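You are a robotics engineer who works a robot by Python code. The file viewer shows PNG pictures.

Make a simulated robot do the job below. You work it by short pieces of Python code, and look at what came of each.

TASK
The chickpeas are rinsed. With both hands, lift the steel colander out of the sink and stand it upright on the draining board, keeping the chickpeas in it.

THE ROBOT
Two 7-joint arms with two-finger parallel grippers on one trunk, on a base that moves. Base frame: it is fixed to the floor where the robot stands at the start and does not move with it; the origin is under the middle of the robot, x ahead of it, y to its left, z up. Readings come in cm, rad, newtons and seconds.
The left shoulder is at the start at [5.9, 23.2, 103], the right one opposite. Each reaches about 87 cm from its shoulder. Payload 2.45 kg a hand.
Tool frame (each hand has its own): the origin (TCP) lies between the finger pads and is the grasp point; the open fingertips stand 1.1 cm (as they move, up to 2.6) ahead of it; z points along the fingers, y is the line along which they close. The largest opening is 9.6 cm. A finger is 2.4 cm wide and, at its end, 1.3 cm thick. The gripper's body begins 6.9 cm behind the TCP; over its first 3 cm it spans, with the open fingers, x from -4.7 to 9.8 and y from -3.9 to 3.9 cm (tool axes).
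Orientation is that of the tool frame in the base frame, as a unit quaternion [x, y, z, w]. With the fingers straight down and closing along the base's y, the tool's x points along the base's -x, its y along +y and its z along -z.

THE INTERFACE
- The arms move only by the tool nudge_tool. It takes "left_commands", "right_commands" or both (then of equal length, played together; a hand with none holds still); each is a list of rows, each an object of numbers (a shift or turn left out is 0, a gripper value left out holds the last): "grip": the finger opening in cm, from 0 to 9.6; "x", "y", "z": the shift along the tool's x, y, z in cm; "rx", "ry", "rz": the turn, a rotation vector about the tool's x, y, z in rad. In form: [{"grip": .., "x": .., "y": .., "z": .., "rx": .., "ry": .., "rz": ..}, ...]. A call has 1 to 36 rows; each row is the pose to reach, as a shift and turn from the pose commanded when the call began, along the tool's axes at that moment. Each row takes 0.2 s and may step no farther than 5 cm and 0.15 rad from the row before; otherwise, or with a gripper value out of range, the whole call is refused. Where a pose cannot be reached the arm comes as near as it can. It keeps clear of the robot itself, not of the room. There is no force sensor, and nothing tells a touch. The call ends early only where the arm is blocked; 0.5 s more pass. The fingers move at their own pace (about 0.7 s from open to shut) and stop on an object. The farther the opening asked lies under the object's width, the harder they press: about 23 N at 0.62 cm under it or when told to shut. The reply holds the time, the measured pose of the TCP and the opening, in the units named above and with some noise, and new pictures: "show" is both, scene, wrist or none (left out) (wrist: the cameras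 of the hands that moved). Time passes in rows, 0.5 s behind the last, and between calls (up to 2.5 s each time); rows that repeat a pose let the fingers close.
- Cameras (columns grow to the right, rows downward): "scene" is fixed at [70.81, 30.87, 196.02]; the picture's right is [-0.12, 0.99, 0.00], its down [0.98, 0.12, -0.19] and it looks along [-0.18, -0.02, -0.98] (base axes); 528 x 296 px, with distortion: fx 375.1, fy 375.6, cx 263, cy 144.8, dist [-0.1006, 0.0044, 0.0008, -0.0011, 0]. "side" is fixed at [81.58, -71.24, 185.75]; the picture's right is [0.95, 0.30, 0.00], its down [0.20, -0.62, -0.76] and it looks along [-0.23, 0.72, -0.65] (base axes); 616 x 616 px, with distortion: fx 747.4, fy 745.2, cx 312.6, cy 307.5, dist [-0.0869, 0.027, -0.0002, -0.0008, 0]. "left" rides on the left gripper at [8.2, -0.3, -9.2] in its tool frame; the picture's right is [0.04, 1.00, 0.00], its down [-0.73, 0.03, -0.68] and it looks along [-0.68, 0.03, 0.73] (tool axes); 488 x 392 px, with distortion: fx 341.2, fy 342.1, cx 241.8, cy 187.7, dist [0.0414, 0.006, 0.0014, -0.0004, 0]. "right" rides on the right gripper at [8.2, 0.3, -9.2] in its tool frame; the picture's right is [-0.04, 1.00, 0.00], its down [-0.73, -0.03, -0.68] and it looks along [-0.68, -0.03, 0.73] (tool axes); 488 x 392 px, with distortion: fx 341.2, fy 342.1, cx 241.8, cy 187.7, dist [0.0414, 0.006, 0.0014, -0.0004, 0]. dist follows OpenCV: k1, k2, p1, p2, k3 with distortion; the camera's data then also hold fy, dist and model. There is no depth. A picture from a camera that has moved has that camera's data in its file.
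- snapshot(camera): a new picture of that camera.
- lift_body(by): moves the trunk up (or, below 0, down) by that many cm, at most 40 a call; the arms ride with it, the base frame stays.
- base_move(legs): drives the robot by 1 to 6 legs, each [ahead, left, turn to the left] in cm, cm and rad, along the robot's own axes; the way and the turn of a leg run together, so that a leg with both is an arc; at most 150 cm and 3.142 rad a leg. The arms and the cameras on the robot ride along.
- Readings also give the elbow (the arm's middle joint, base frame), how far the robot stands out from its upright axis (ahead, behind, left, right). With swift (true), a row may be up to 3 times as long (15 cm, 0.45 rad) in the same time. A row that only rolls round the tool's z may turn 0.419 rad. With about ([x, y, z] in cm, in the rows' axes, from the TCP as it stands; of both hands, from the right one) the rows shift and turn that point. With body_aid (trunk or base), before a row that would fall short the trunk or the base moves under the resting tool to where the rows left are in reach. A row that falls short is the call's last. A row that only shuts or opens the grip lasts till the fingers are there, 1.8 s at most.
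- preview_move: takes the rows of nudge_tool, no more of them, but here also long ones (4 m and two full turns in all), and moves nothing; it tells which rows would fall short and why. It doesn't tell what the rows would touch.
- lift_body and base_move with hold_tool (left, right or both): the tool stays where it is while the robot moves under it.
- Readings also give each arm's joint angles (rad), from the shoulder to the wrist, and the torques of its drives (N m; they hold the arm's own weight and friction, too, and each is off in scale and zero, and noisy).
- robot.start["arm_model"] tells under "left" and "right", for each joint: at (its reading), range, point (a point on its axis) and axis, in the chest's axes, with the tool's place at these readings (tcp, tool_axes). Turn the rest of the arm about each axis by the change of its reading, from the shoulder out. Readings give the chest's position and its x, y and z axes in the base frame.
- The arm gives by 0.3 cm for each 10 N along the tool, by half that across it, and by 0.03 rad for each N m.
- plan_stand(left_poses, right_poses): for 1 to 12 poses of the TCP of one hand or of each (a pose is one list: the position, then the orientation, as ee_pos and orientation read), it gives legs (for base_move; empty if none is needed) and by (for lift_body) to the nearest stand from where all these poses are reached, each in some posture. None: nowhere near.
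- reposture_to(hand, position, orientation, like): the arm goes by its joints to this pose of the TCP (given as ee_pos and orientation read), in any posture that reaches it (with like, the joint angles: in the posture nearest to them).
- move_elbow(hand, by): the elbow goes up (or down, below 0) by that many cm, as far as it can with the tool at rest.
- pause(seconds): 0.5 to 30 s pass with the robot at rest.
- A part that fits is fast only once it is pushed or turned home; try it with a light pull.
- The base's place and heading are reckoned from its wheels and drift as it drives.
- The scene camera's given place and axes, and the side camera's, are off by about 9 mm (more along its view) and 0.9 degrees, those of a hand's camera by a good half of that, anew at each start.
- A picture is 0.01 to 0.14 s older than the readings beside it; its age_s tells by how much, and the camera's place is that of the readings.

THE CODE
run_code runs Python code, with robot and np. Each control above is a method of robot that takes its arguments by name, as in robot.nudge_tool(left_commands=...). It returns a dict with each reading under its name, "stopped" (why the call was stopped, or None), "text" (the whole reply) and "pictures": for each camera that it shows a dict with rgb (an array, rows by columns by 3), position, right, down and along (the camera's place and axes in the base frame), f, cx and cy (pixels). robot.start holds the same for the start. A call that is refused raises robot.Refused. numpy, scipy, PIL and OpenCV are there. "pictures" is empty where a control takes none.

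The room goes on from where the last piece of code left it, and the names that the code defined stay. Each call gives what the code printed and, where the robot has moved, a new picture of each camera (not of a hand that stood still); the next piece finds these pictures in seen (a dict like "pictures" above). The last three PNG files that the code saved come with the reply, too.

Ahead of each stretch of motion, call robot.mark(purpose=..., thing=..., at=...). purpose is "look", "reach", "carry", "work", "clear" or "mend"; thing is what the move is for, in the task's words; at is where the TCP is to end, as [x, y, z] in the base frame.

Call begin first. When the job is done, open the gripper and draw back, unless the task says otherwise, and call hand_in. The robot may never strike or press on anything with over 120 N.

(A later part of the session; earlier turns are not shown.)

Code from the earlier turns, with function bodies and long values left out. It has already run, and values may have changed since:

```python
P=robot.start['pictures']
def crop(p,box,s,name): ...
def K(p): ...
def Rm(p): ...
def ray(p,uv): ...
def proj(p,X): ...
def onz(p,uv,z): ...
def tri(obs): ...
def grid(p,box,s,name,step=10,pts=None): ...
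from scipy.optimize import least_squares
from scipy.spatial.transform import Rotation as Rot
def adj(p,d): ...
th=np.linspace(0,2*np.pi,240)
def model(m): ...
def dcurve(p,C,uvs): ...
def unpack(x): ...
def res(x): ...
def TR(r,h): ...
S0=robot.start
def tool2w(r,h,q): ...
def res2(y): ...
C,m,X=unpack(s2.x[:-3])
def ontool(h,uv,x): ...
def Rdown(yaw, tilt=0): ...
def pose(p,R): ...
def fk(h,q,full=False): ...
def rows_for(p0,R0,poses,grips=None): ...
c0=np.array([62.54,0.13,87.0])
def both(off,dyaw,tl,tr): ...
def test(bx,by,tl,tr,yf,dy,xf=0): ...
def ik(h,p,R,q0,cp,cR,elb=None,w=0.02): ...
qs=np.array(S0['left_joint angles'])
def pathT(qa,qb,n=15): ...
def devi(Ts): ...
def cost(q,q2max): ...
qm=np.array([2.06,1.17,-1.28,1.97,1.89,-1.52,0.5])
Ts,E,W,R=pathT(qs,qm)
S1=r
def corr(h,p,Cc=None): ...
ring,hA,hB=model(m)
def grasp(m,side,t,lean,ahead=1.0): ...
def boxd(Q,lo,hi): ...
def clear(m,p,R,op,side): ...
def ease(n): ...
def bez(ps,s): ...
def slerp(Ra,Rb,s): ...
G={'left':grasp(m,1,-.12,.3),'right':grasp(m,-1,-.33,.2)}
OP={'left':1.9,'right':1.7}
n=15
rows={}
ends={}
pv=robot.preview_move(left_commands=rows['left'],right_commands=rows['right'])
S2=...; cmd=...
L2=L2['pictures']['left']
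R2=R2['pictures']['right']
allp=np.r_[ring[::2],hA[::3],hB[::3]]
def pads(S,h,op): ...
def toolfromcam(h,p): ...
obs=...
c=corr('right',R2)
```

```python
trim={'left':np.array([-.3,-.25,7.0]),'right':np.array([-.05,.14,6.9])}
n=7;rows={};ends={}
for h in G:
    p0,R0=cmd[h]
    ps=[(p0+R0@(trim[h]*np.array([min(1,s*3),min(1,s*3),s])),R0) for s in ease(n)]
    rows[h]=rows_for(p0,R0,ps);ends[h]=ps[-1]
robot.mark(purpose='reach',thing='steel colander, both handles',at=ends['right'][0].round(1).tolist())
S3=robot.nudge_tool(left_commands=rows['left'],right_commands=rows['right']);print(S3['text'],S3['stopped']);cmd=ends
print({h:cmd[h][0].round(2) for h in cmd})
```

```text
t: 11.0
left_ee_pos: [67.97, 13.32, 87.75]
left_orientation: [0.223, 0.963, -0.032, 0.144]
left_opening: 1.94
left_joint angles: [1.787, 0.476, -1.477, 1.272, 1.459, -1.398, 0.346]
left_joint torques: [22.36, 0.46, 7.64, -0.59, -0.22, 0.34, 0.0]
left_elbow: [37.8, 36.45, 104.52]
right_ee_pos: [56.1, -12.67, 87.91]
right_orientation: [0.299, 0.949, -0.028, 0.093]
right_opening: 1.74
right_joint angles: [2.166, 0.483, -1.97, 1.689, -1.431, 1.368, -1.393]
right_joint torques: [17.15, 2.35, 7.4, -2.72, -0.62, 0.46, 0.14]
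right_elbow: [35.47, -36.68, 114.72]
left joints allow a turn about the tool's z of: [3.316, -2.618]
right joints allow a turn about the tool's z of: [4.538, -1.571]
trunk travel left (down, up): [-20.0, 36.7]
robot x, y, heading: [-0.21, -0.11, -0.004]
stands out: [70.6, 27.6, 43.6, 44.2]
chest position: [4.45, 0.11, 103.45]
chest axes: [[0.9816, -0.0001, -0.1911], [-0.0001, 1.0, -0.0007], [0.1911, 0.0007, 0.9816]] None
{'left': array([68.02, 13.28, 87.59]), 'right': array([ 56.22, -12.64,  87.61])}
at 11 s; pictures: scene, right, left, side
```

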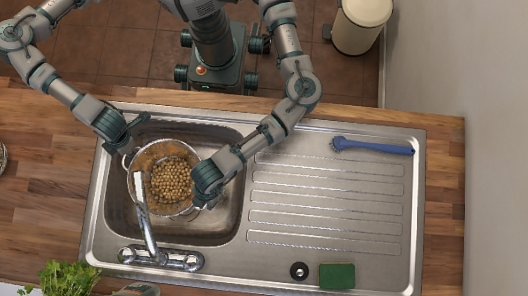

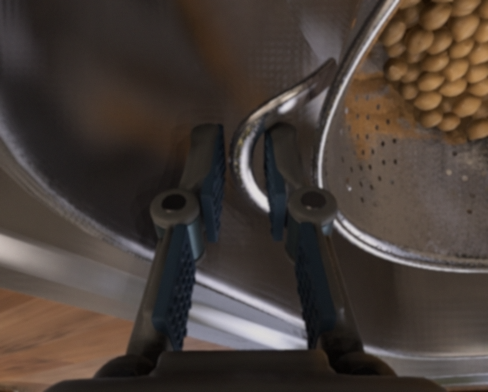

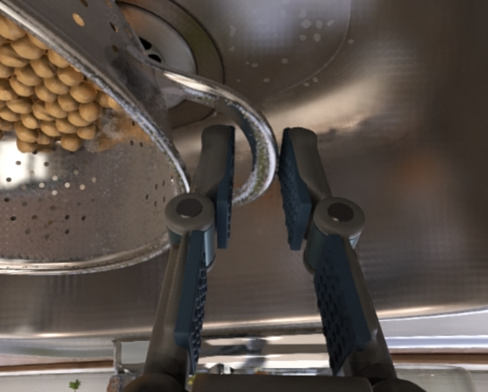

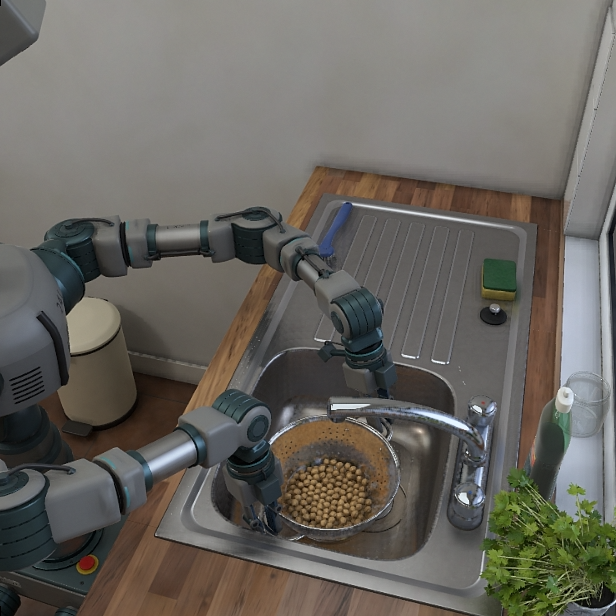

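```python
L3=seen['left'];R3=seen['right']
grid(L3,(120,40,360,260),5,'a.png',step=10,pts=proj(corr('left',L3),allp))
grid(R3,(150,40,390,260),5,'b.png',step=10,pts=proj(corr('right',R3),allp))
grid(seen['side'],(215,380,415,560),6,'c.png',step=0)
```

```text
at 11 s; pictures: a.png, b.png, c.png
```

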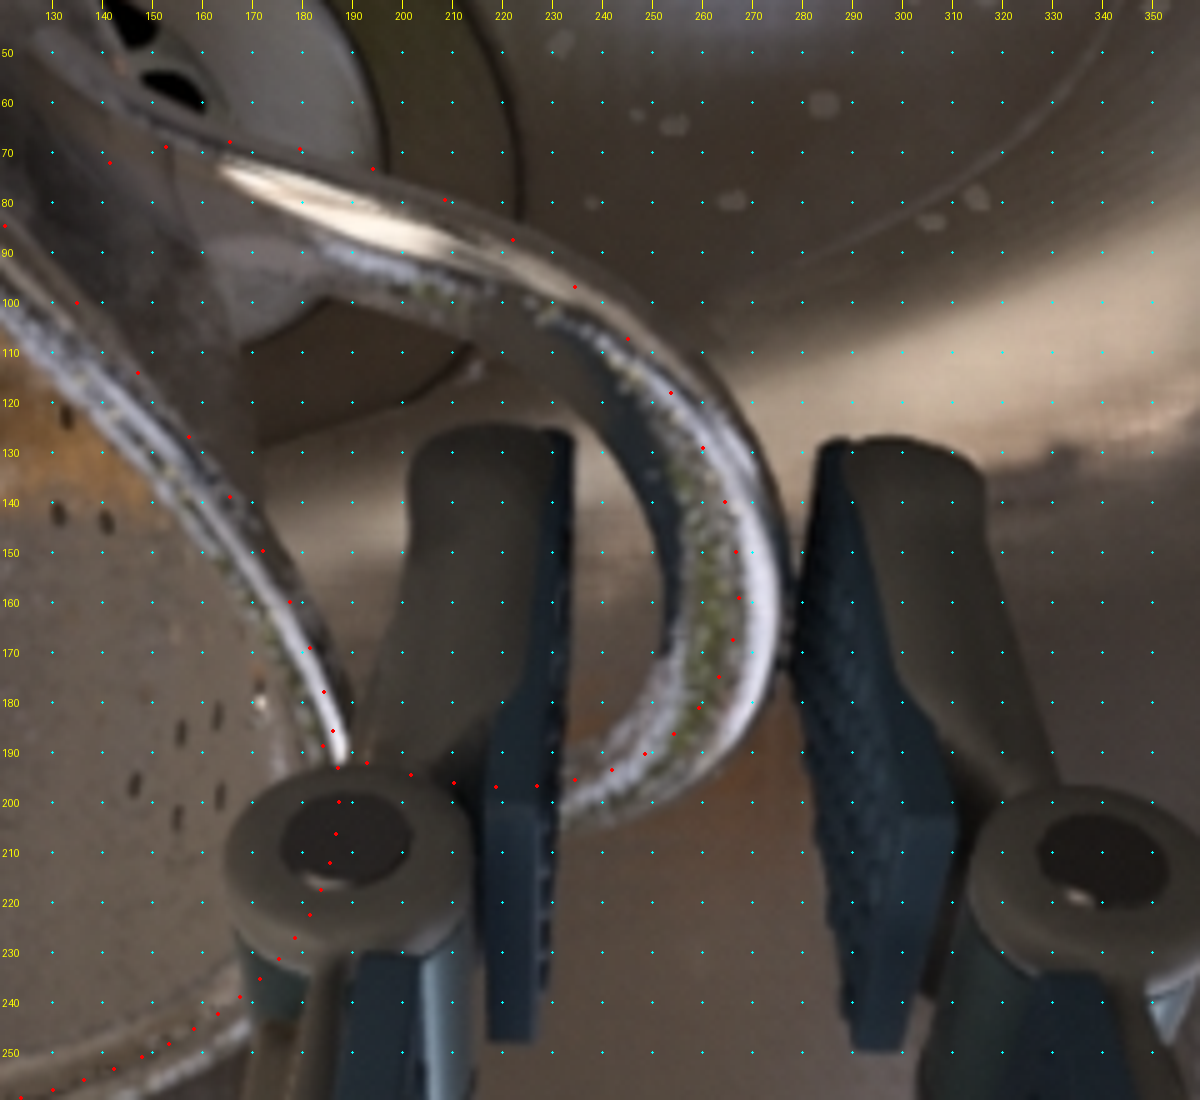

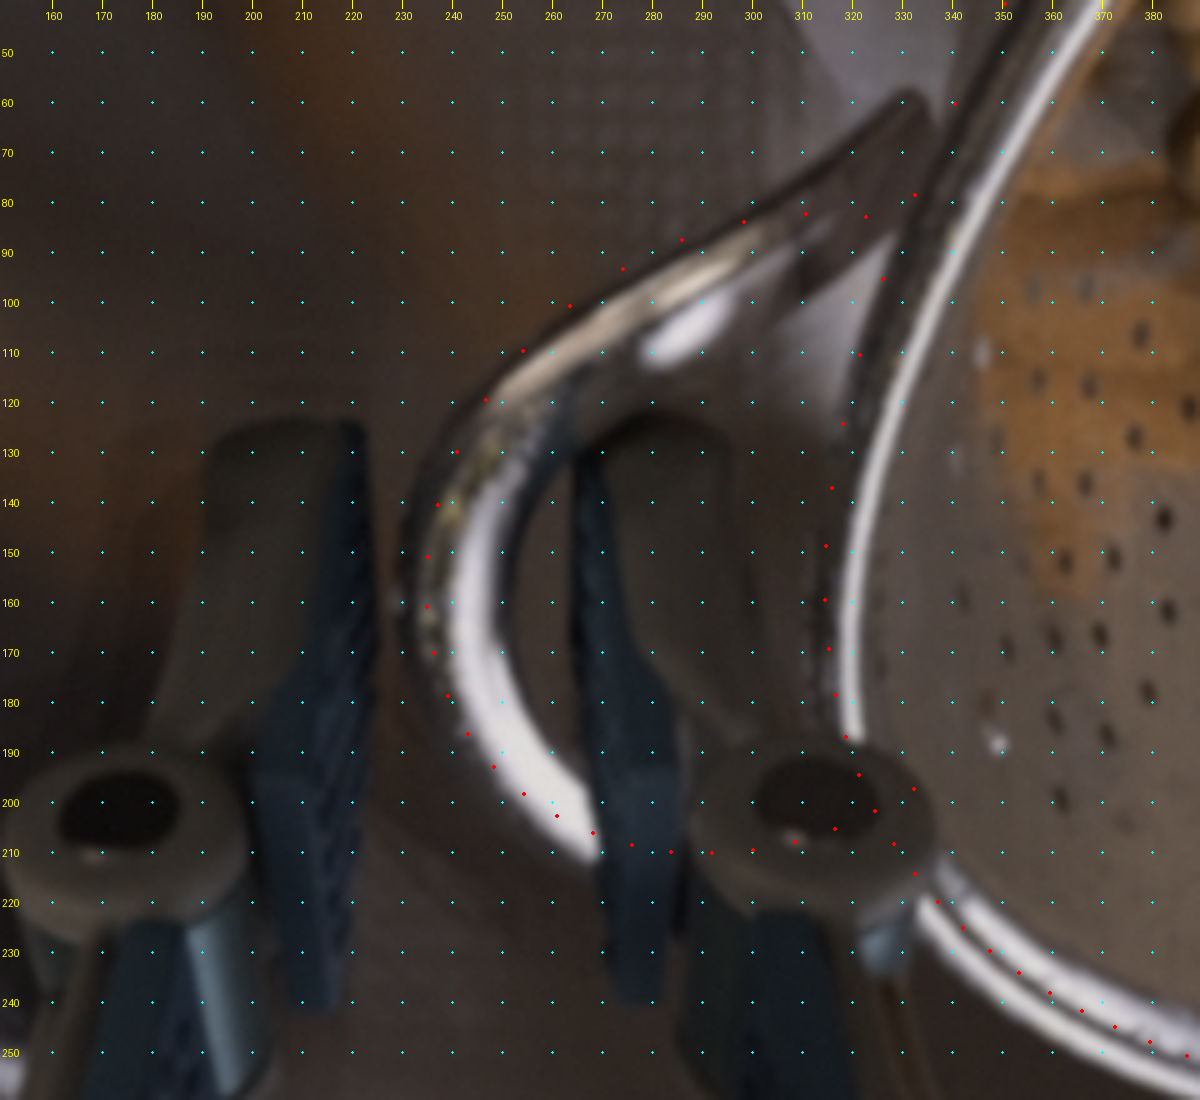

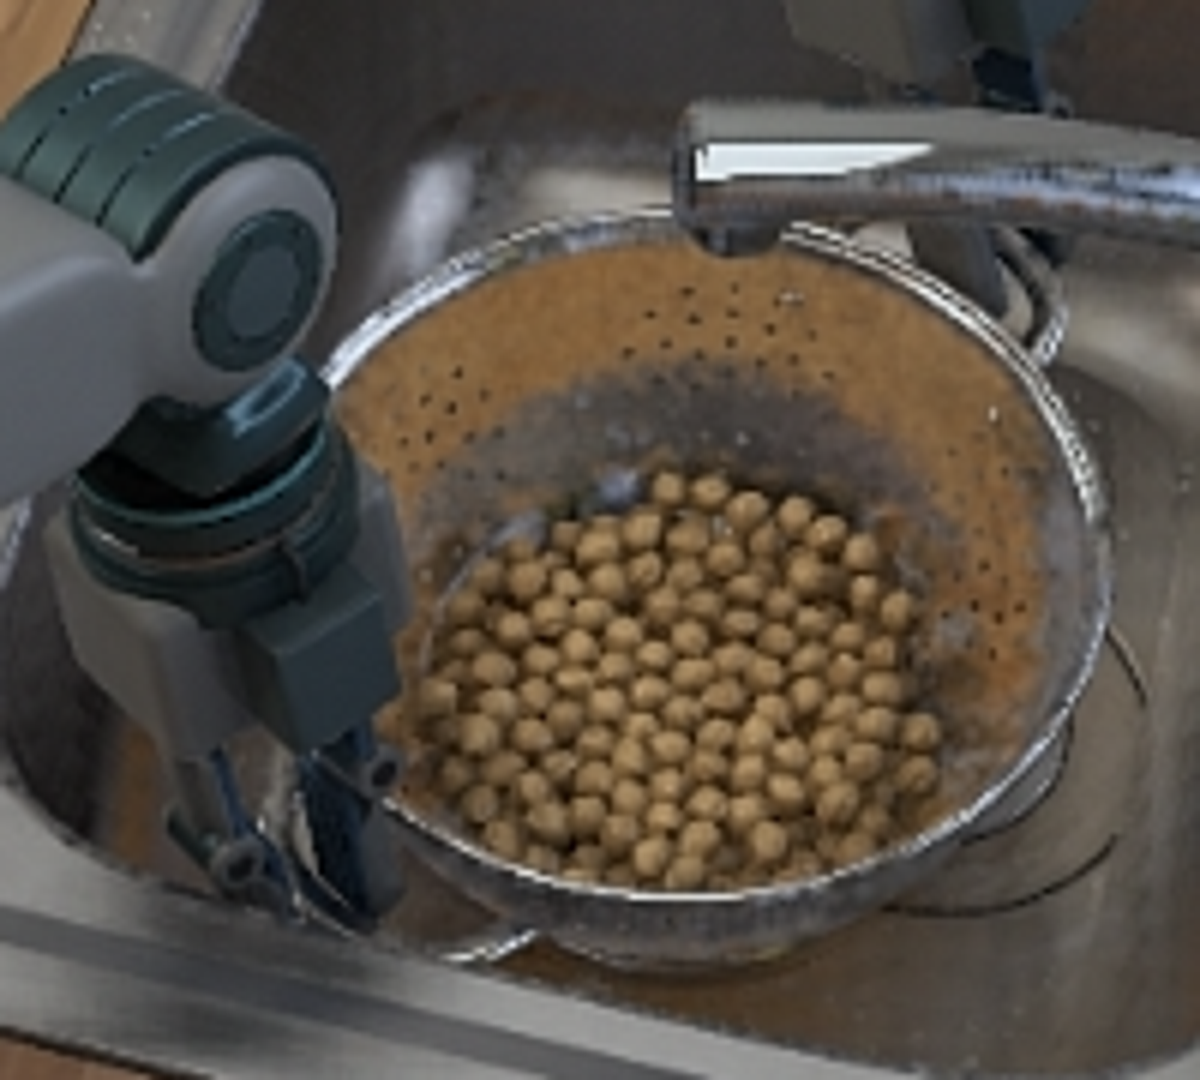

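```python
robot.mark(purpose='reach',thing='steel colander, both handles',at=cmd['right'][0].round(1).tolist())
S4=robot.nudge_tool(left_commands=[{'grip':0}],right_commands=[{'grip':0}]);print(S4['text'],S4['stopped'])
print('foot',[ (z,np.linalg.norm(onz(C['side'],(326,541.5),z)[:2]-m[:2]).round(1)) for z in(73.5,74,75)])
```

```text
t: 11.6
left_ee_pos: [67.86, 13.45, 87.69]
left_orientation: [0.226, 0.963, -0.034, 0.142]
left_opening: 0.78
left_joint angles: [1.787, 0.476, -1.477, 1.271, 1.463, -1.4, 0.333]
left_joint torques: [22.36, -0.07, 8.75, -0.17, -0.02, 0.62, 0.33]
left_elbow: [37.8, 36.45, 104.52]
right_ee_pos: [56.1, -12.64, 87.81]
right_orientation: [0.299, 0.949, -0.028, 0.096]
right_opening: 0.79
right_joint angles: [2.168, 0.487, -1.972, 1.696, -1.44, 1.363, -1.389]
right_joint torques: [17.75, -0.04, 8.02, -2.2, -0.08, -0.01, 0.14]
right_elbow: [35.35, -36.68, 114.68]
left joints allow a turn about the tool's z of: [3.316, -2.618]
right joints allow a turn about the tool's z of: [4.538, -1.571]
trunk travel left (down, up): [-20.0, 36.7]
robot x, y, heading: [-0.21, -0.11, -0.004]
stands out: [70.6, 27.6, 43.6, 44.3]
chest position: [4.47, 0.1, 103.44]
chest axes: [[0.9815, -0.0002, -0.1915], [0.0, 1.0, -0.0006], [0.1915, 0.0006, 0.9815]] None
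foot [(73.5, np.float64(5.1)), (74, np.float64(5.4)), (75, np.float64(6.0))]
at 12 s; pictures: scene, right, left, side
```

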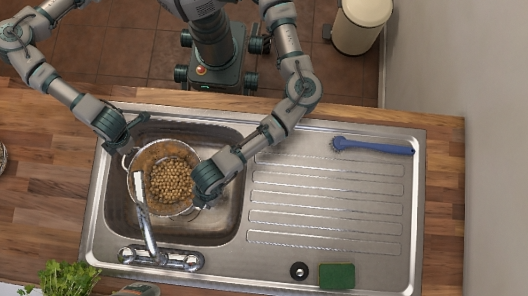

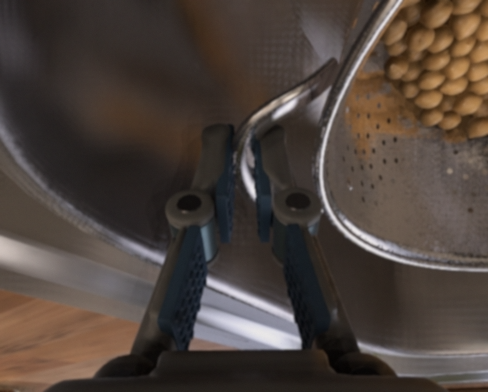

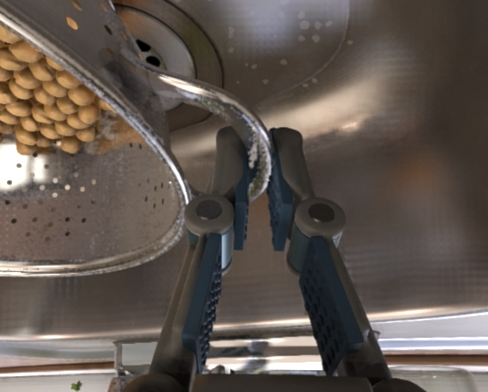

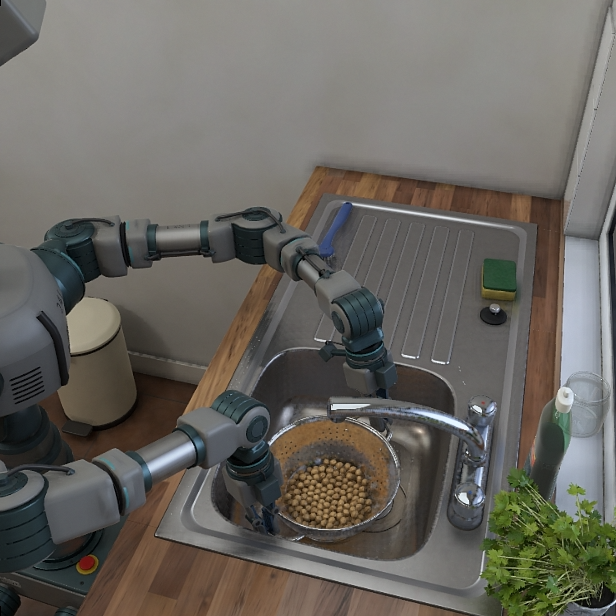

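```python
from scipy.interpolate import PchipInterpolator
wp=np.array([(0,0,0),(-.1,.3,2.5),(-1.6,4,6),(-3.8,9.3,9.7),(-4.7,11.9,13),(-4.7,12.5,16.5),(-4.4,14.5,19.2),(-3.2,20,19.6)])
d=np.r_[0,np.cumsum(np.linalg.norm(np.diff(wp,axis=0),axis=1))];sp=PchipInterpolator(d/d[-1],wp)
n=24
tt=np.arange(1,n+1)/n;ss=0.65*ease(n)+0.35*tt
off=sp(ss)
prof=[(0,11.7),(1,11.6),(3,11.1),(6,10.3),(8.5,9.0),(11,7.2),(13.5,6.5)]
spt=np.array([(63.2,-2.1,103.5),(63.2,-2.1,105),(68,-.7,105),(73,.8,104.6),(78,2.3,103),(82,3.4,100),(84.5,4.2,95)])
spt=np.concatenate([np.linspace(a,b,8) for a,b in zip(spt[:-1],spt[1:])])
for o in off:
    c=c0+o;rg=ring+o
    ds=np.linalg.norm(rg[:,None]-spt[None],axis=2).min()-1.7
    dep=c[2]-90.4;rr=np.interp(dep,*zip(*prof))
    wall=min(c[0]-rr-46.2,23.9-c[1]-rr,c[1]-rr+15.9) if dep<13.5 else None
    p,R=cmd['right'];q=(spt-(p+o))@R
    dg=boxd(q,np.array([-5.5,-5.5,-27]),np.array([10,5.5,-5])).min()-1.4
    print(o.round(1),'spout',ds.round(1),'wall',None if wall is None else round(wall,1),'foot z',round(c[2]-13.4,1),'gripR-spout',dg.round(1))
rows={h:rows_for(*cmd[h],[(cmd[h][0]+o,cmd[h][1]) for o in off]) for h in cmd}
print(robot.preview_move(left_commands=rows['left'],right_commands=rows['right'])['text'])
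ex=[off[-1]+a for a in[(0,0,-3),(0,0,4),(-2,0,7)]]
print(robot.preview_move(**{h+'_commands':rows[h]+rows_for(*cmd[h],[(cmd[h][0]+o,cmd[h][1]) for o in ex]) for h in cmd})['text'])
```

```text
[-0.   0.   0.6] spout 11.6 wall 4.3 foot z 74.2 gripR-spout 5.7
[-0.   0.1  1.4] spout 11.1 wall 4.4 foot z 75.0 gripR-spout 5.7
[-0.1  0.3  2.3] spout 10.7 wall 4.6 foot z 75.9 gripR-spout 5.6
[-0.2  0.6  3.1] spout 10.4 wall 4.4 foot z 76.7 gripR-spout 5.4
[-0.5  1.3  4. ] spout 10.2 wall 4.2 foot z 77.6 gripR-spout 4.9
[-1.   2.5  4.9] spout 10.1 wall 3.9 foot z 78.5 gripR-spout 4.3
[-1.5  3.7  5.8] spout 9.8 wall 3.6 foot z 79.4 gripR-spout 3.6
[-2.   4.9  6.7] spout 8.8 wall 3.3 foot z 80.3 gripR-spout 2.9
[-2.5  6.2  7.5] spout 7.6 wall 3.0 foot z 81.1 gripR-spout 2.4
[-3.1  7.6  8.4] spout 6.5 wall 2.7 foot z 82.0 gripR-spout 2.2
[-3.6  8.9  9.3] spout 5.5 wall 2.4 foot z 82.9 gripR-spout 2.5
[-4.1 10.1 10.5] spout 4.6 wall 2.5 foot z 84.1 gripR-spout 3.2
[-4.5 11.3 11.8] spout 4.0 wall 2.7 foot z 85.4 gripR-spout 4.1
[-4.7 12.  13.2] spout 3.3 wall 3.6 foot z 86.8 gripR-spout 4.9
[-4.7 12.2 14.9] spout 2.7 wall 4.5 foot z 88.5 gripR-spout 5.7
[-4.7 12.5 16.5] spout 2.7 wall 4.7 foot z 90.1 gripR-spout 6.7
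[-4.6 13.2 18.1] spout 3.3 wall None foot z 91.7 gripR-spout 8.0
[-4.4 14.3 19.1] spout 4.3 wall None foot z 92.7 gripR-spout 9.1
[-4.3 15.3 19.3] spout 5.3 wall None foot z 92.9 gripR-spout 9.5
[-4.  16.4 19.5] spout 6.3 wall None foot z 93.1 gripR-spout 9.9
[-3.8 17.5 19.5] spout 7.3 wall None foot z 93.1 gripR-spout 10.3
[-3.6 18.5 19.6] spout 8.2 wall None foot z 93.2 gripR-spout 10.6
[-3.4 19.3 19.6] spout 8.9 wall None foot z 93.2 gripR-spout 10.9
[-3.2 20.  19.6] spout 9.5 wall None foot z 93.2 gripR-spout 11.1
every row is in reach
every row is in reach
at 12 s; pictures: scene, side
```

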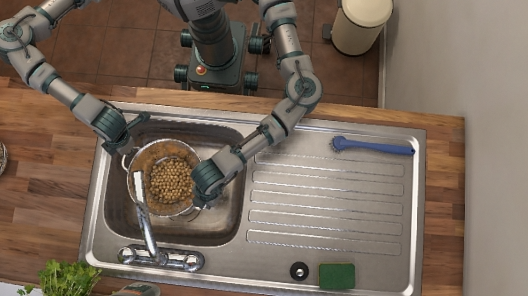

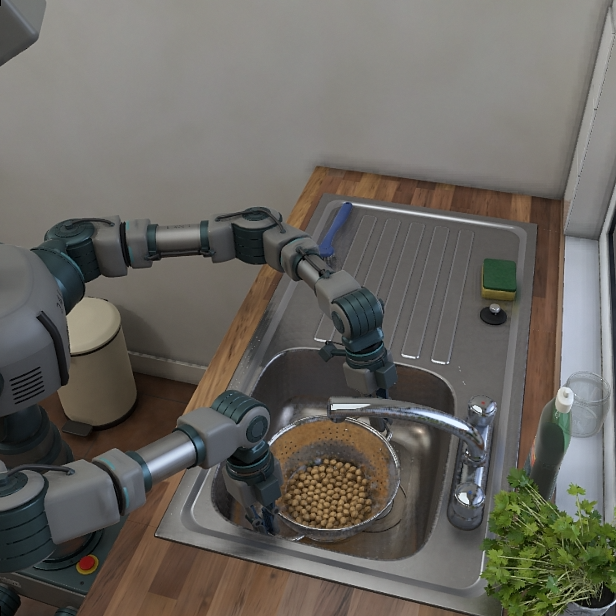

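```python
ends={h:(cmd[h][0]+off[-1],cmd[h][1]) for h in cmd}
robot.mark(purpose='carry',thing='steel colander with chickpeas',at=ends['right'][0].round(1).tolist())
S5=robot.nudge_tool(left_commands=rows['left'],right_commands=rows['right']);print(S5['text'],S5['stopped']);cmd=ends
print({h:cmd[h][0].round(2) for h in cmd})
```

```text
t: 16.9
left_ee_pos: [64.68, 33.51, 107.27]
left_orientation: [0.227, 0.963, -0.034, 0.143]
left_opening: 0.78
left_joint angles: [2.101, 0.73, -1.374, 1.096, 1.625, -1.763, -0.058]
left_joint torques: [22.16, -4.14, 7.81, 0.48, 0.46, 0.64, 0.38]
left_elbow: [31.55, 44.05, 112.65]
right_ee_pos: [53.04, 7.38, 107.35]
right_orientation: [0.297, 0.95, -0.028, 0.096]
right_opening: 0.79
right_joint angles: [2.389, -0.056, -1.728, 1.103, -1.134, 1.717, -1.412]
right_joint torques: [18.52, 5.68, 8.0, -4.93, -0.31, -0.28, 0.15]
right_elbow: [33.83, -18.42, 122.14]
left joints allow a turn about the tool's z of: [2.793, -2.967]
right joints allow a turn about the tool's z of: [4.712, -1.571]
trunk travel left (down, up): [-20.0, 36.7]
robot x, y, heading: [-0.21, -0.11, -0.004]
stands out: [67.4, 27.6, 51.2, 28.8]
chest position: [4.79, 0.33, 103.12]
chest axes: [[0.9804, -0.0006, -0.1971], [0.0, 1.0, -0.003], [0.1971, 0.003, 0.9804]] None
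{'left': array([ 64.82,  33.28, 107.19]), 'right': array([ 53.02,   7.36, 107.21])}
at 17 s; pictures: scene, right, left, side
```

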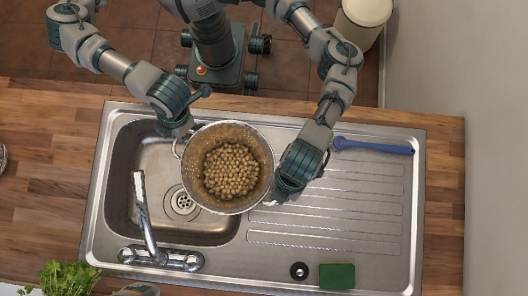

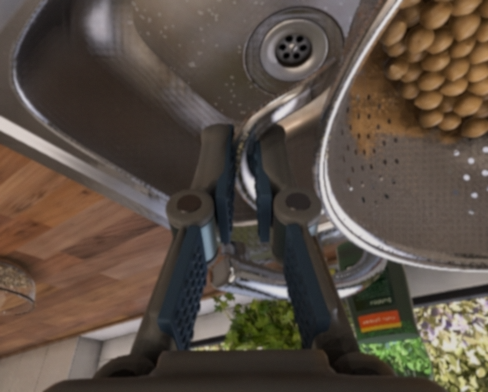

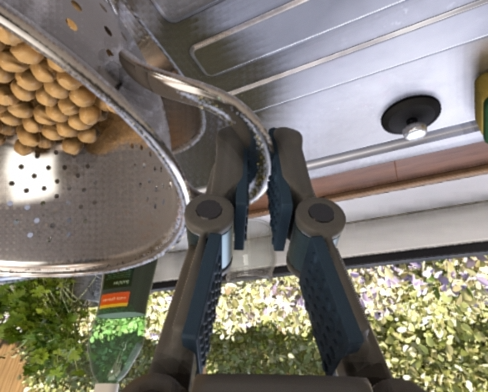

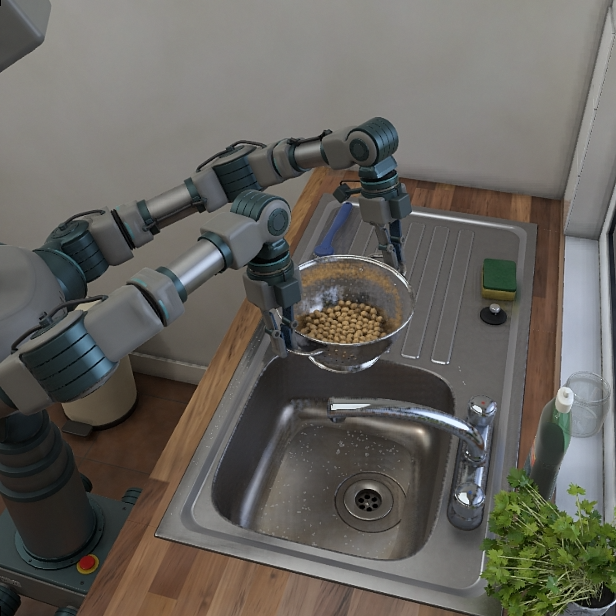

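```python
sd=dict(C['side']);sd['rgb']=seen['side']['rgb']
cc=c0+off[-1]
def circ(c,r,z): return np.c_[c[0]+r*np.cos(th),c[1]+r*np.sin(th),z+0*th]
grid(sd,(265,240,430,390),8,'a.png',step=10,pts=proj(sd,circ(cc,m[3],cc[2])[::4]))
grid(sd,(300,440,440,560),6,'b.png',step=10)
sc=dict(C['scene']);sc['rgb']=seen['scene']['rgb']
grid(sc,(95,110,300,280),6,'c.png',step=10,pts=proj(sc,circ(cc,m[3],cc[2])[::4]))
```

```text
at 17 s; pictures: a.png, b.png, c.png
```

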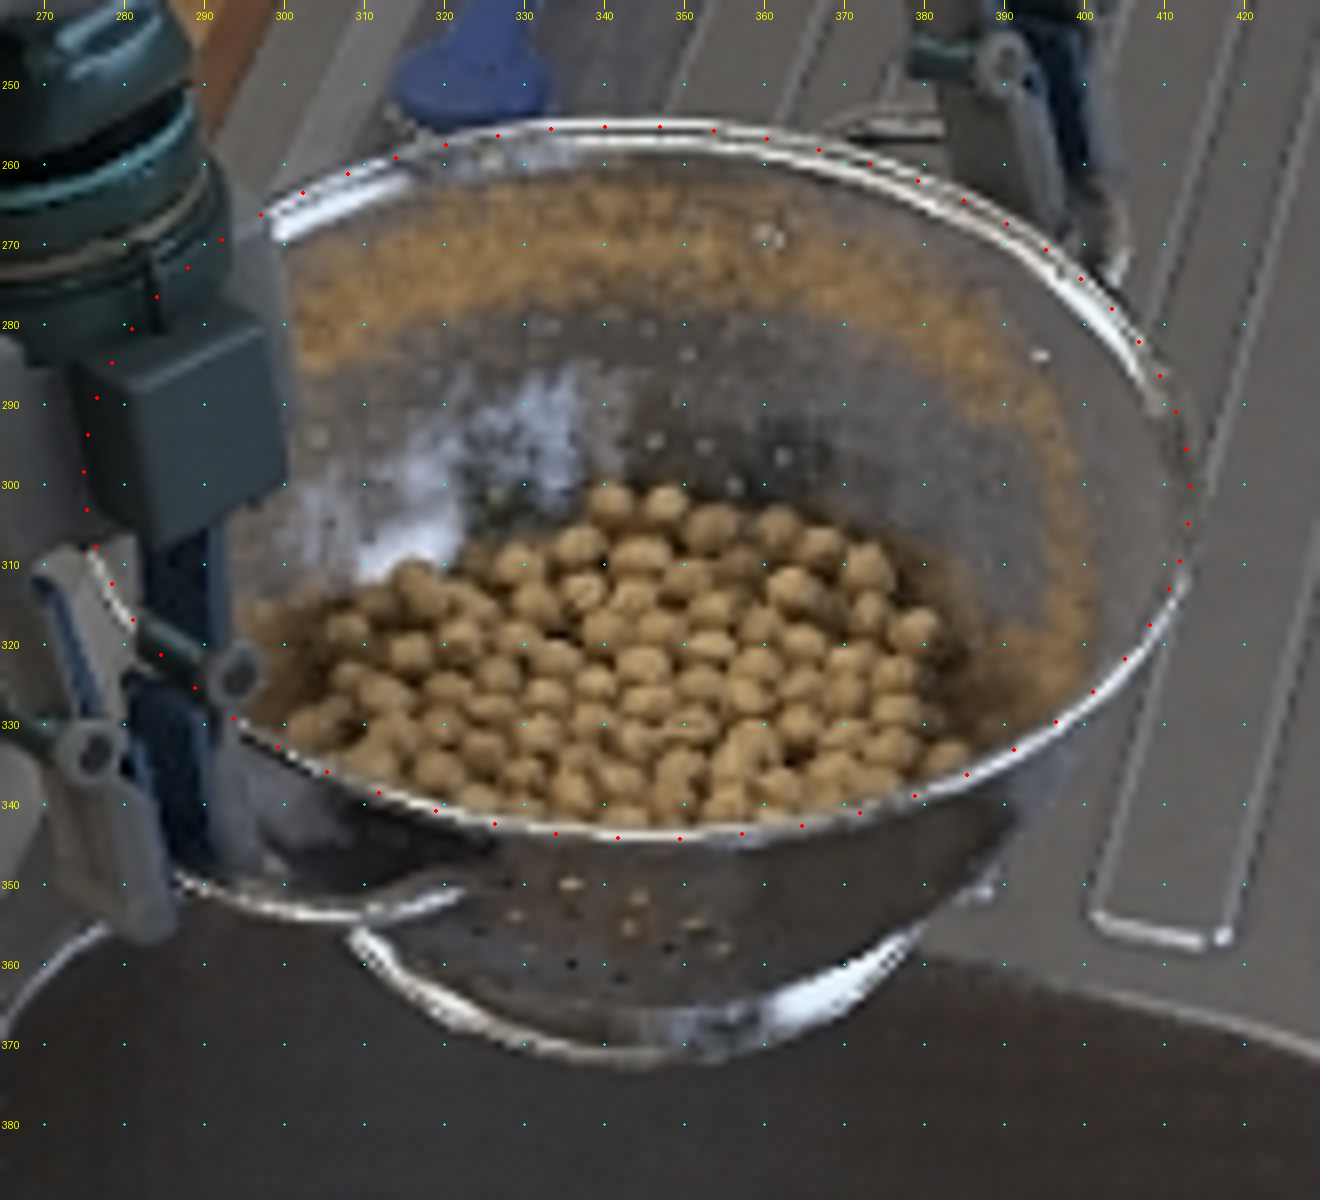

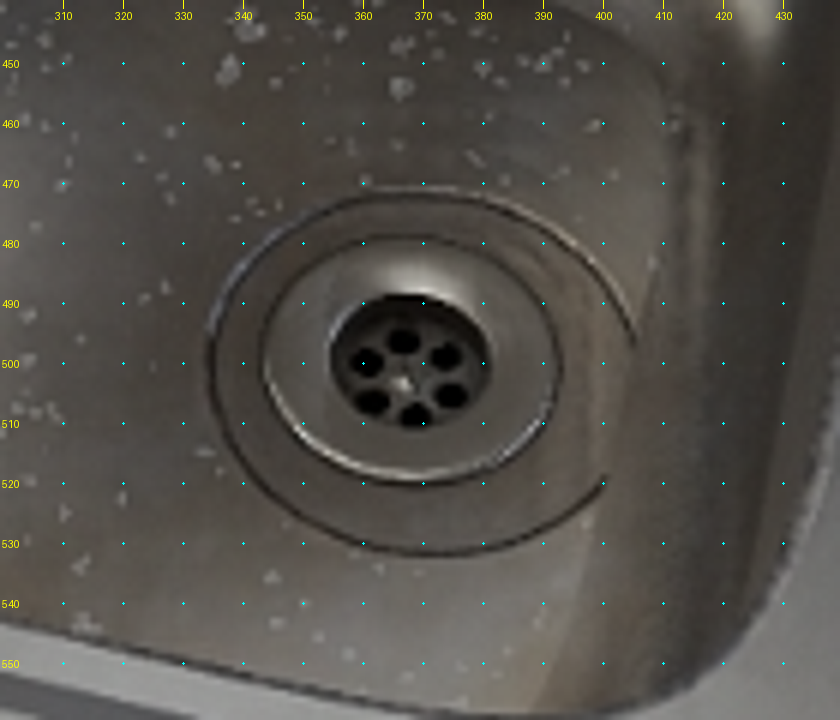

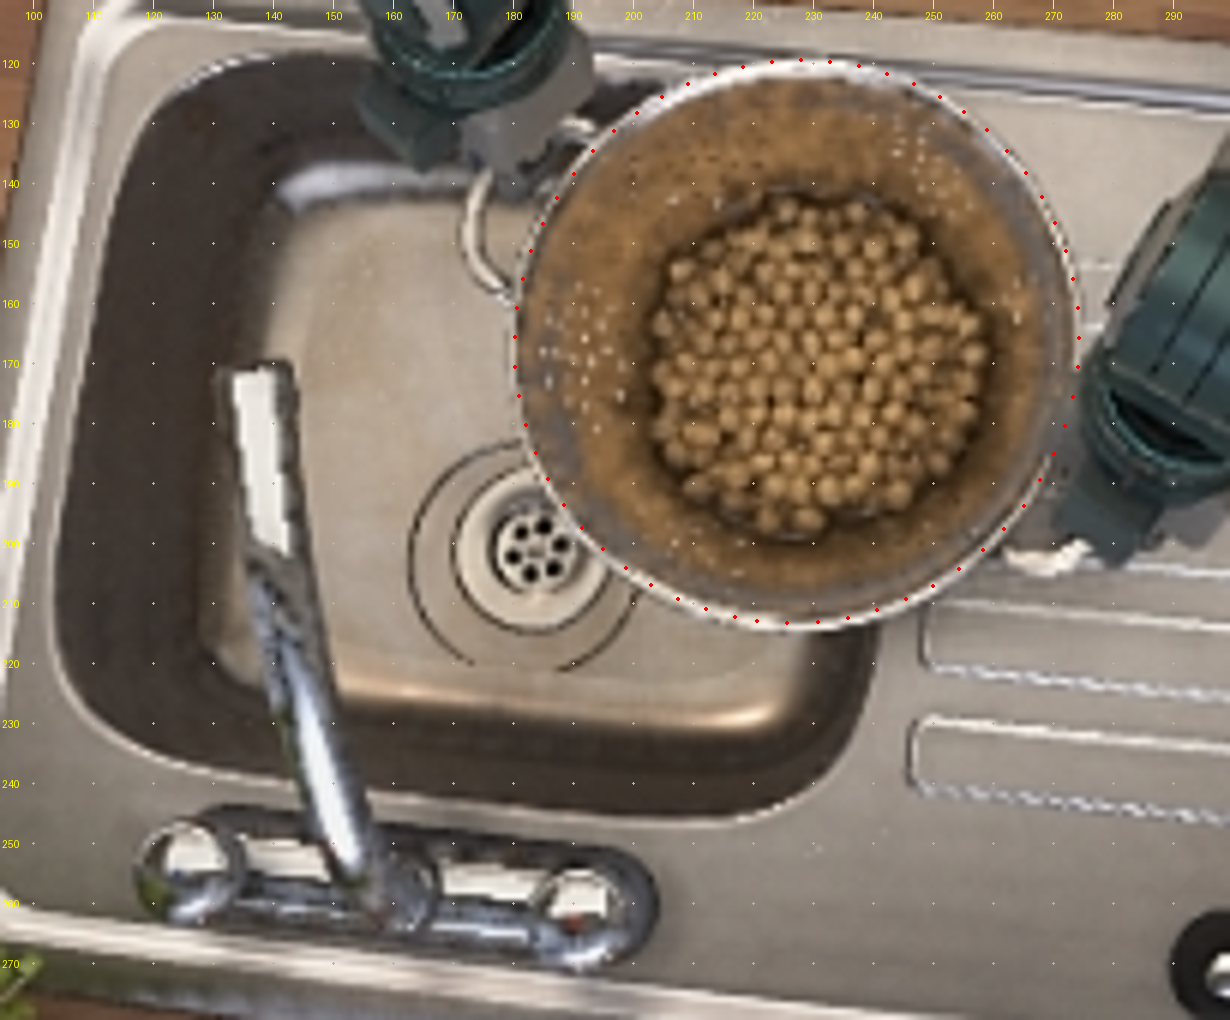

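```python
fp=np.array([(308,357),(313,363),(320,367.7),(330,371.3),(342,373),(354,372),(364,369),(372,365),(378,359.5)])
def rf(x): return dcurve(sd,circ(cc+[x[2],0,0],x[0],x[1]),fp)+[x[2]/.3]
o=least_squares(rf,[6,94,0]);print('foot r,z',o.x.round(2),o.fun.round(1))
print('drain ring centre',tri([(C['scene'],(183.3,201.3)),(C['side'],(368,499.5)),(corr('right',seen['right']),(293.5,49))]))
# outer drain circle on the floor
ob=[(C['scene'],[(163,203),(166,192),(174,185),(166,214),(173,220),(190,220),(198,214)]),(C['side'],[(334.7,500),(340,485),(352,475),(368,471.5),(385,474.5),(400,487),(340,518),(355,529),(372,532),(390,527)])]
def rd(x): return sum([dcurve(c,circ(x[:2],x[2],x[3]),np.array(u)) for c,u in ob],[])
o=least_squares(rd,[70,4,6,74]);print('floor ring',o.x.round(2),o.fun.round(1))
```

```text
foot r,z [6.87e+00 9.57e+01 9.00e-02] [ 0.3 -0.1 -0.2 -0.1 -0.   0.2  0.2 -0.1 -0.2  0.3]
drain ring centre (array([68.78138942,  4.13237596, 75.45644005]), [array([0.4, 0.1]), array([ 0.2, -0.2]), array([-1.3,  0.5])])
floor ring [69.18  3.74  6.22 75.72] [ 0.1 -0.2 -0.1 -0.1  0.1  0.3 -0.3  0.6  0.5 -0.1 -0.2 -0.6  0.2 -0.5
 -0.4 -0.1  0.5]
at 17 s; pictures: none, as the robot has not moved
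```

```python
robot.mark(purpose='carry',thing='steel colander with chickpeas',at=(cmd['right'][0]+[4,22,0]).round(1).tolist())
S6=robot.base_move(legs=[[4,22,0]]);print(S6['text'],S6['stopped'])
```

```text
t: 19.2
left_ee_pos: [68.8, 55.62, 107.16]
left_orientation: [0.227, 0.963, -0.035, 0.143]
left_opening: 0.78
left_joint angles: [2.101, 0.728, -1.374, 1.093, 1.625, -1.763, -0.061]
left_joint torques: [21.49, -3.71, 7.79, 0.23, 0.52, 0.65, 0.45]
left_elbow: [35.74, 66.1, 112.48]
right_ee_pos: [56.99, 29.37, 107.36]
right_orientation: [0.299, 0.949, -0.028, 0.097]
right_opening: 0.79
right_joint angles: [2.389, -0.059, -1.728, 1.101, -1.134, 1.719, -1.41]
right_joint torques: [17.95, 6.74, 7.53, -3.78, -0.3, -0.34, 0.24]
right_elbow: [37.76, 3.83, 122.1]
trunk travel left (down, up): [-19.9, 36.8]
robot x, y, heading: [3.91, 21.93, -0.005]
stands out: [67.5, 29.5, 51.3, 28.8]
chest position: [8.5, 22.51, 103.1]
chest axes: [[0.9804, -0.0011, -0.1971], [0.0004, 1.0, -0.0039], [0.1971, 0.0037, 0.9804]] None
at 19 s; pictures: scene, right, left, side
```

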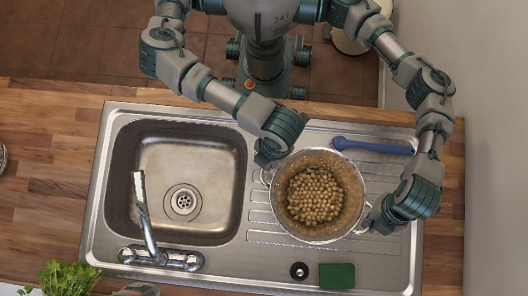

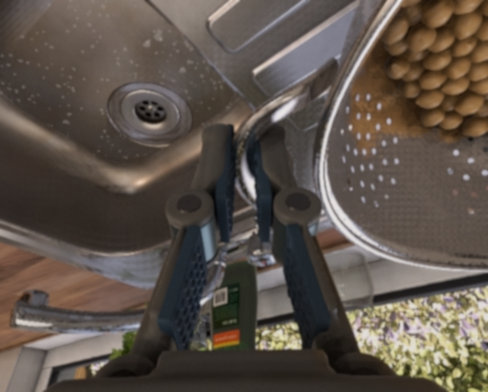

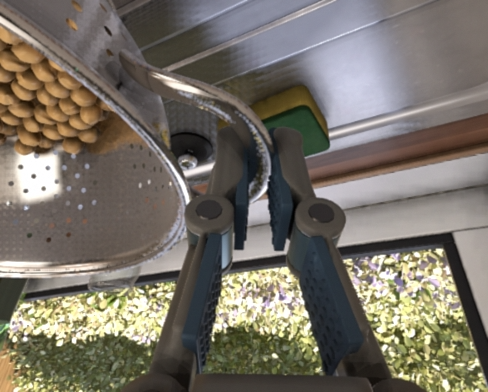

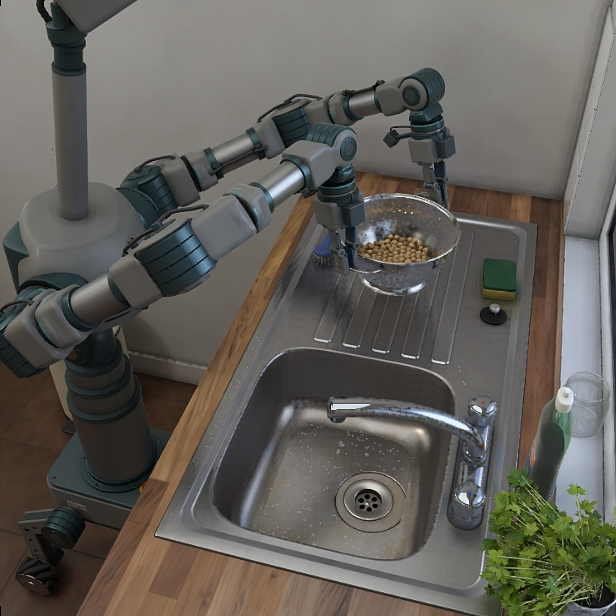

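```python
sd['rgb']=seen['side']['rgb'];sc['rgb']=seen['scene']['rgb']
cc2=cc+[4.05,22.05,0]
grid(sd,(300,175,480,330),7,'a.png',step=10,pts=proj(sd,np.r_[circ(cc2,m[3],cc2[2])[::4],circ(cc2,6.87,95.7)[::6],circ(cc2,6.87,90.4)[::6]]))
grid(sc,(235,120,425,296),6,'c.png',step=10,pts=proj(sc,np.r_[circ(cc2,m[3],cc2[2])[::4],circ(cc2,6.87,90.4)[::6]]))
```

```text
at 19 s; pictures: a.png, c.png
```

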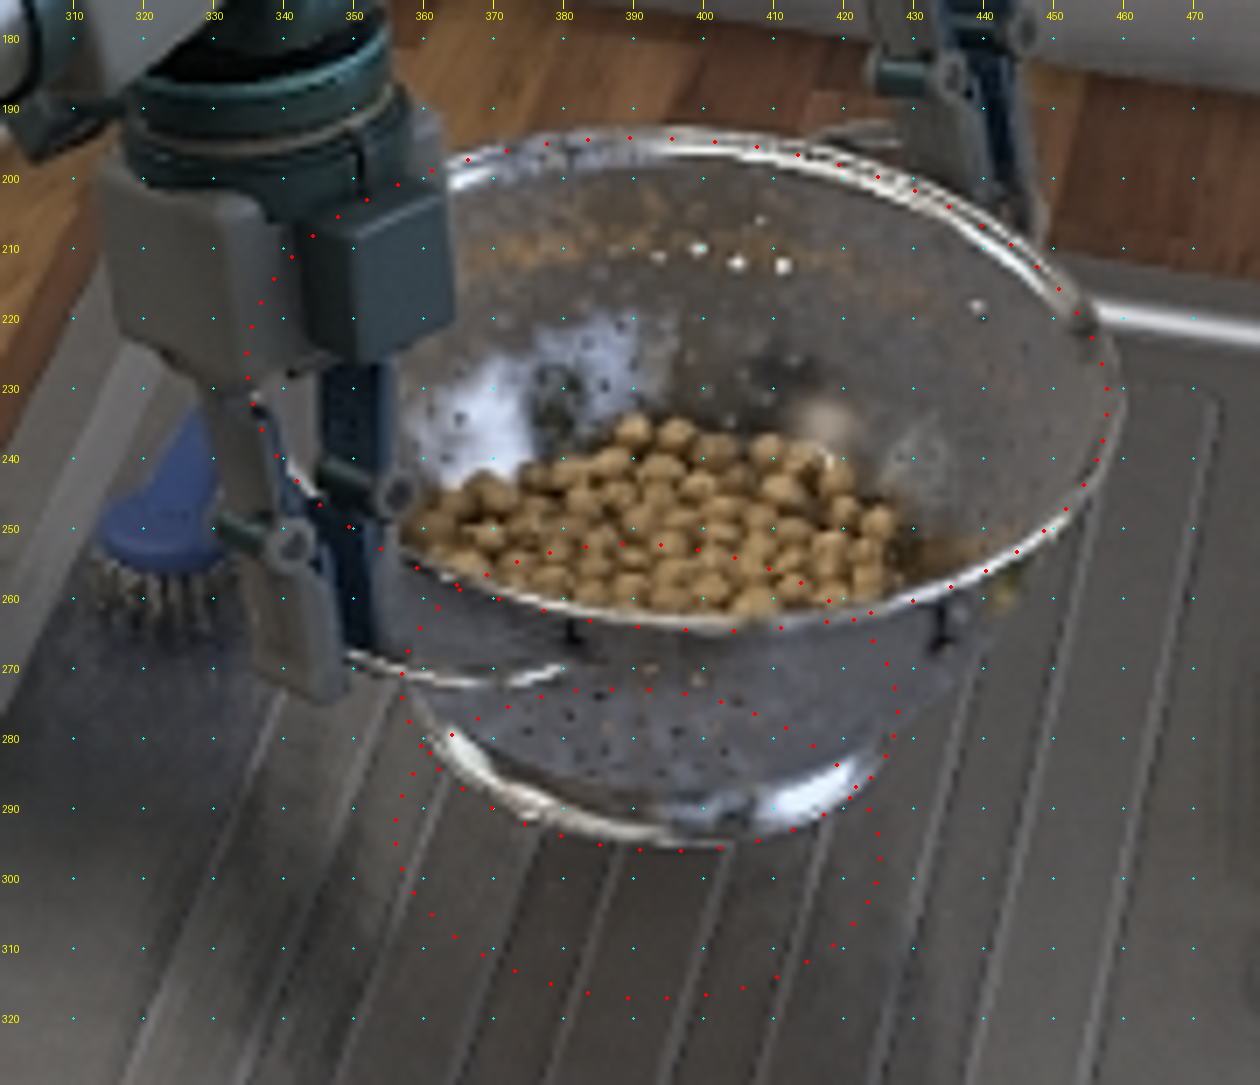

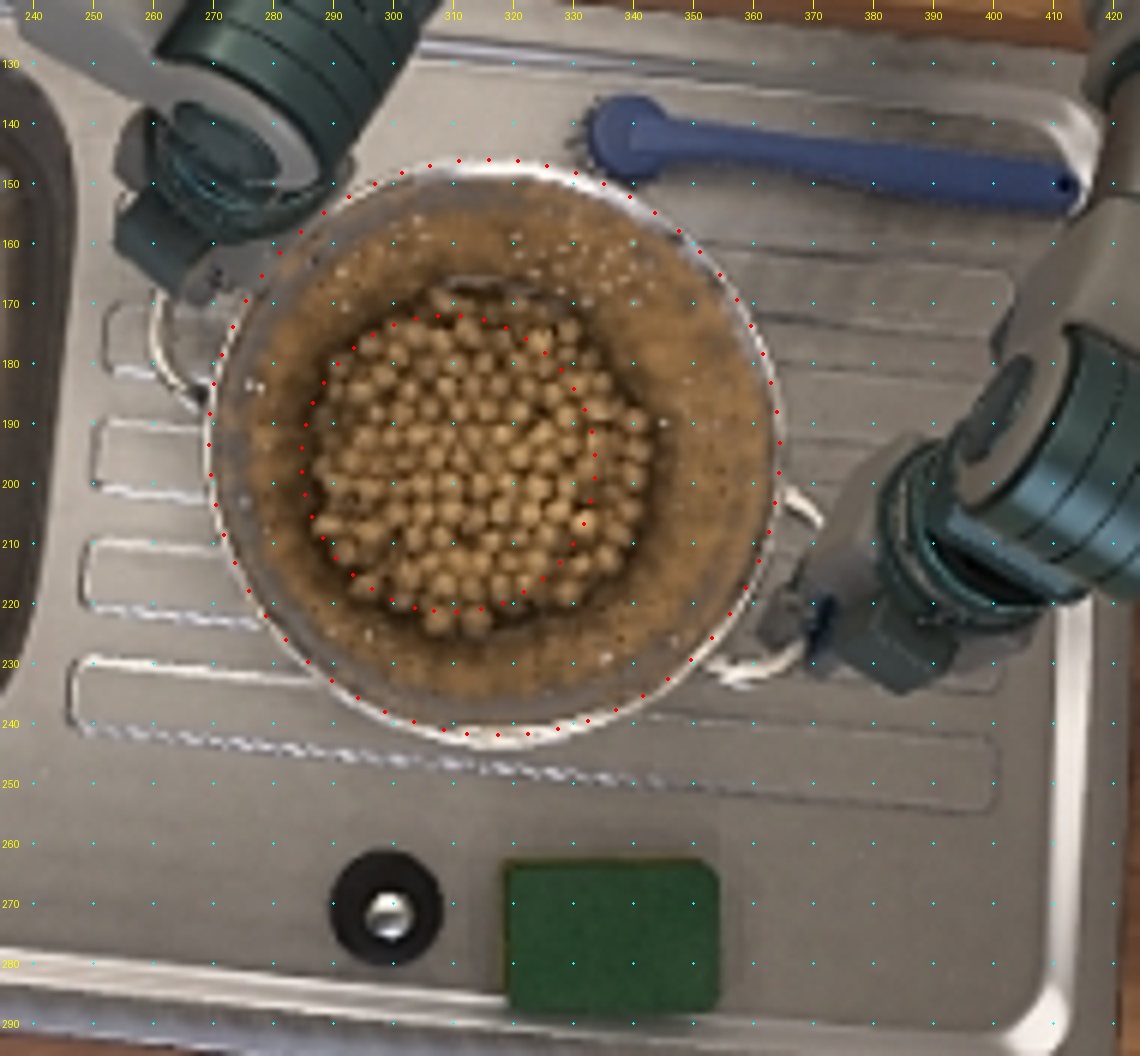

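```python
Rz=Rot.from_euler('z',-0.001).as_matrix()
cmd={h:(cmd[h][0]+[4.05,22.05,0],Rz@cmd[h][1]) for h in cmd}
fr=[.08,.25,.47,.68,.83,.92,.97,1.0]
off2=[np.array([.7*min(1,f*1.3),0,-5.3*f]) for f in fr]
rows={h:rows_for(*cmd[h],[(cmd[h][0]+o,cmd[h][1]) for o in off2]) for h in cmd}
ends={h:(cmd[h][0]+off2[-1],cmd[h][1]) for h in cmd}
robot.mark(purpose='carry',thing='steel colander onto the draining board',at=ends['right'][0].round(1).tolist())
S7=robot.nudge_tool(left_commands=rows['left'],right_commands=rows['right']);print(S7['text'],S7['stopped']);cmd=ends
print({h:cmd[h][0].round(2) for h in cmd})
sd['rgb']=robot.snapshot(camera='side')['pictures']['side']['rgb']
cc3=cc2+off2[-1]+[.2,0,0]
grid(sd,(300,185,480,340),7,'a.png',step=10,pts=proj(sd,np.r_[circ(cc3,m[3],cc3[2])[::4],circ(cc3,6.87,90.4)[::6]]))
```

```text
t: 21.1
left_ee_pos: [69.32, 55.56, 102.2]
left_orientation: [0.23, 0.962, -0.035, 0.143]
left_opening: 0.76
left_joint angles: [2.005, 0.771, -1.367, 1.171, 1.602, -1.684, -0.045]
left_joint torques: [17.48, -1.97, 6.75, 0.23, 0.43, -0.01, 0.33]
left_elbow: [35.76, 67.2, 110.11]
right_ee_pos: [57.73, 29.39, 102.48]
right_orientation: [0.298, 0.949, -0.025, 0.097]
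right_opening: 0.79
right_joint angles: [2.318, -0.033, -1.759, 1.194, -1.183, 1.63, -1.361]
right_joint torques: [14.62, 5.17, 5.59, -2.79, 0.16, 0.63, 0.18]
right_elbow: [39.38, 2.71, 120.39]
left joints allow a turn about the tool's z of: [2.793, -2.967]
right joints allow a turn about the tool's z of: [4.712, -1.571]
trunk travel left (down, up): [-19.9, 36.8]
robot x, y, heading: [3.92, 21.93, -0.005]
stands out: [68.1, 29.5, 52.3, 28.7]
chest position: [8.6, 22.28, 103.07]
chest axes: [[0.9807, -0.0009, -0.1957], [0.0003, 1.0, -0.0029], [0.1957, 0.0027, 0.9807]] None
{'left': array([ 69.57,  55.33, 101.89]), 'right': array([ 57.77,  29.41, 101.91])}
at 21 s; pictures: scene, right, left, side, a.png
```

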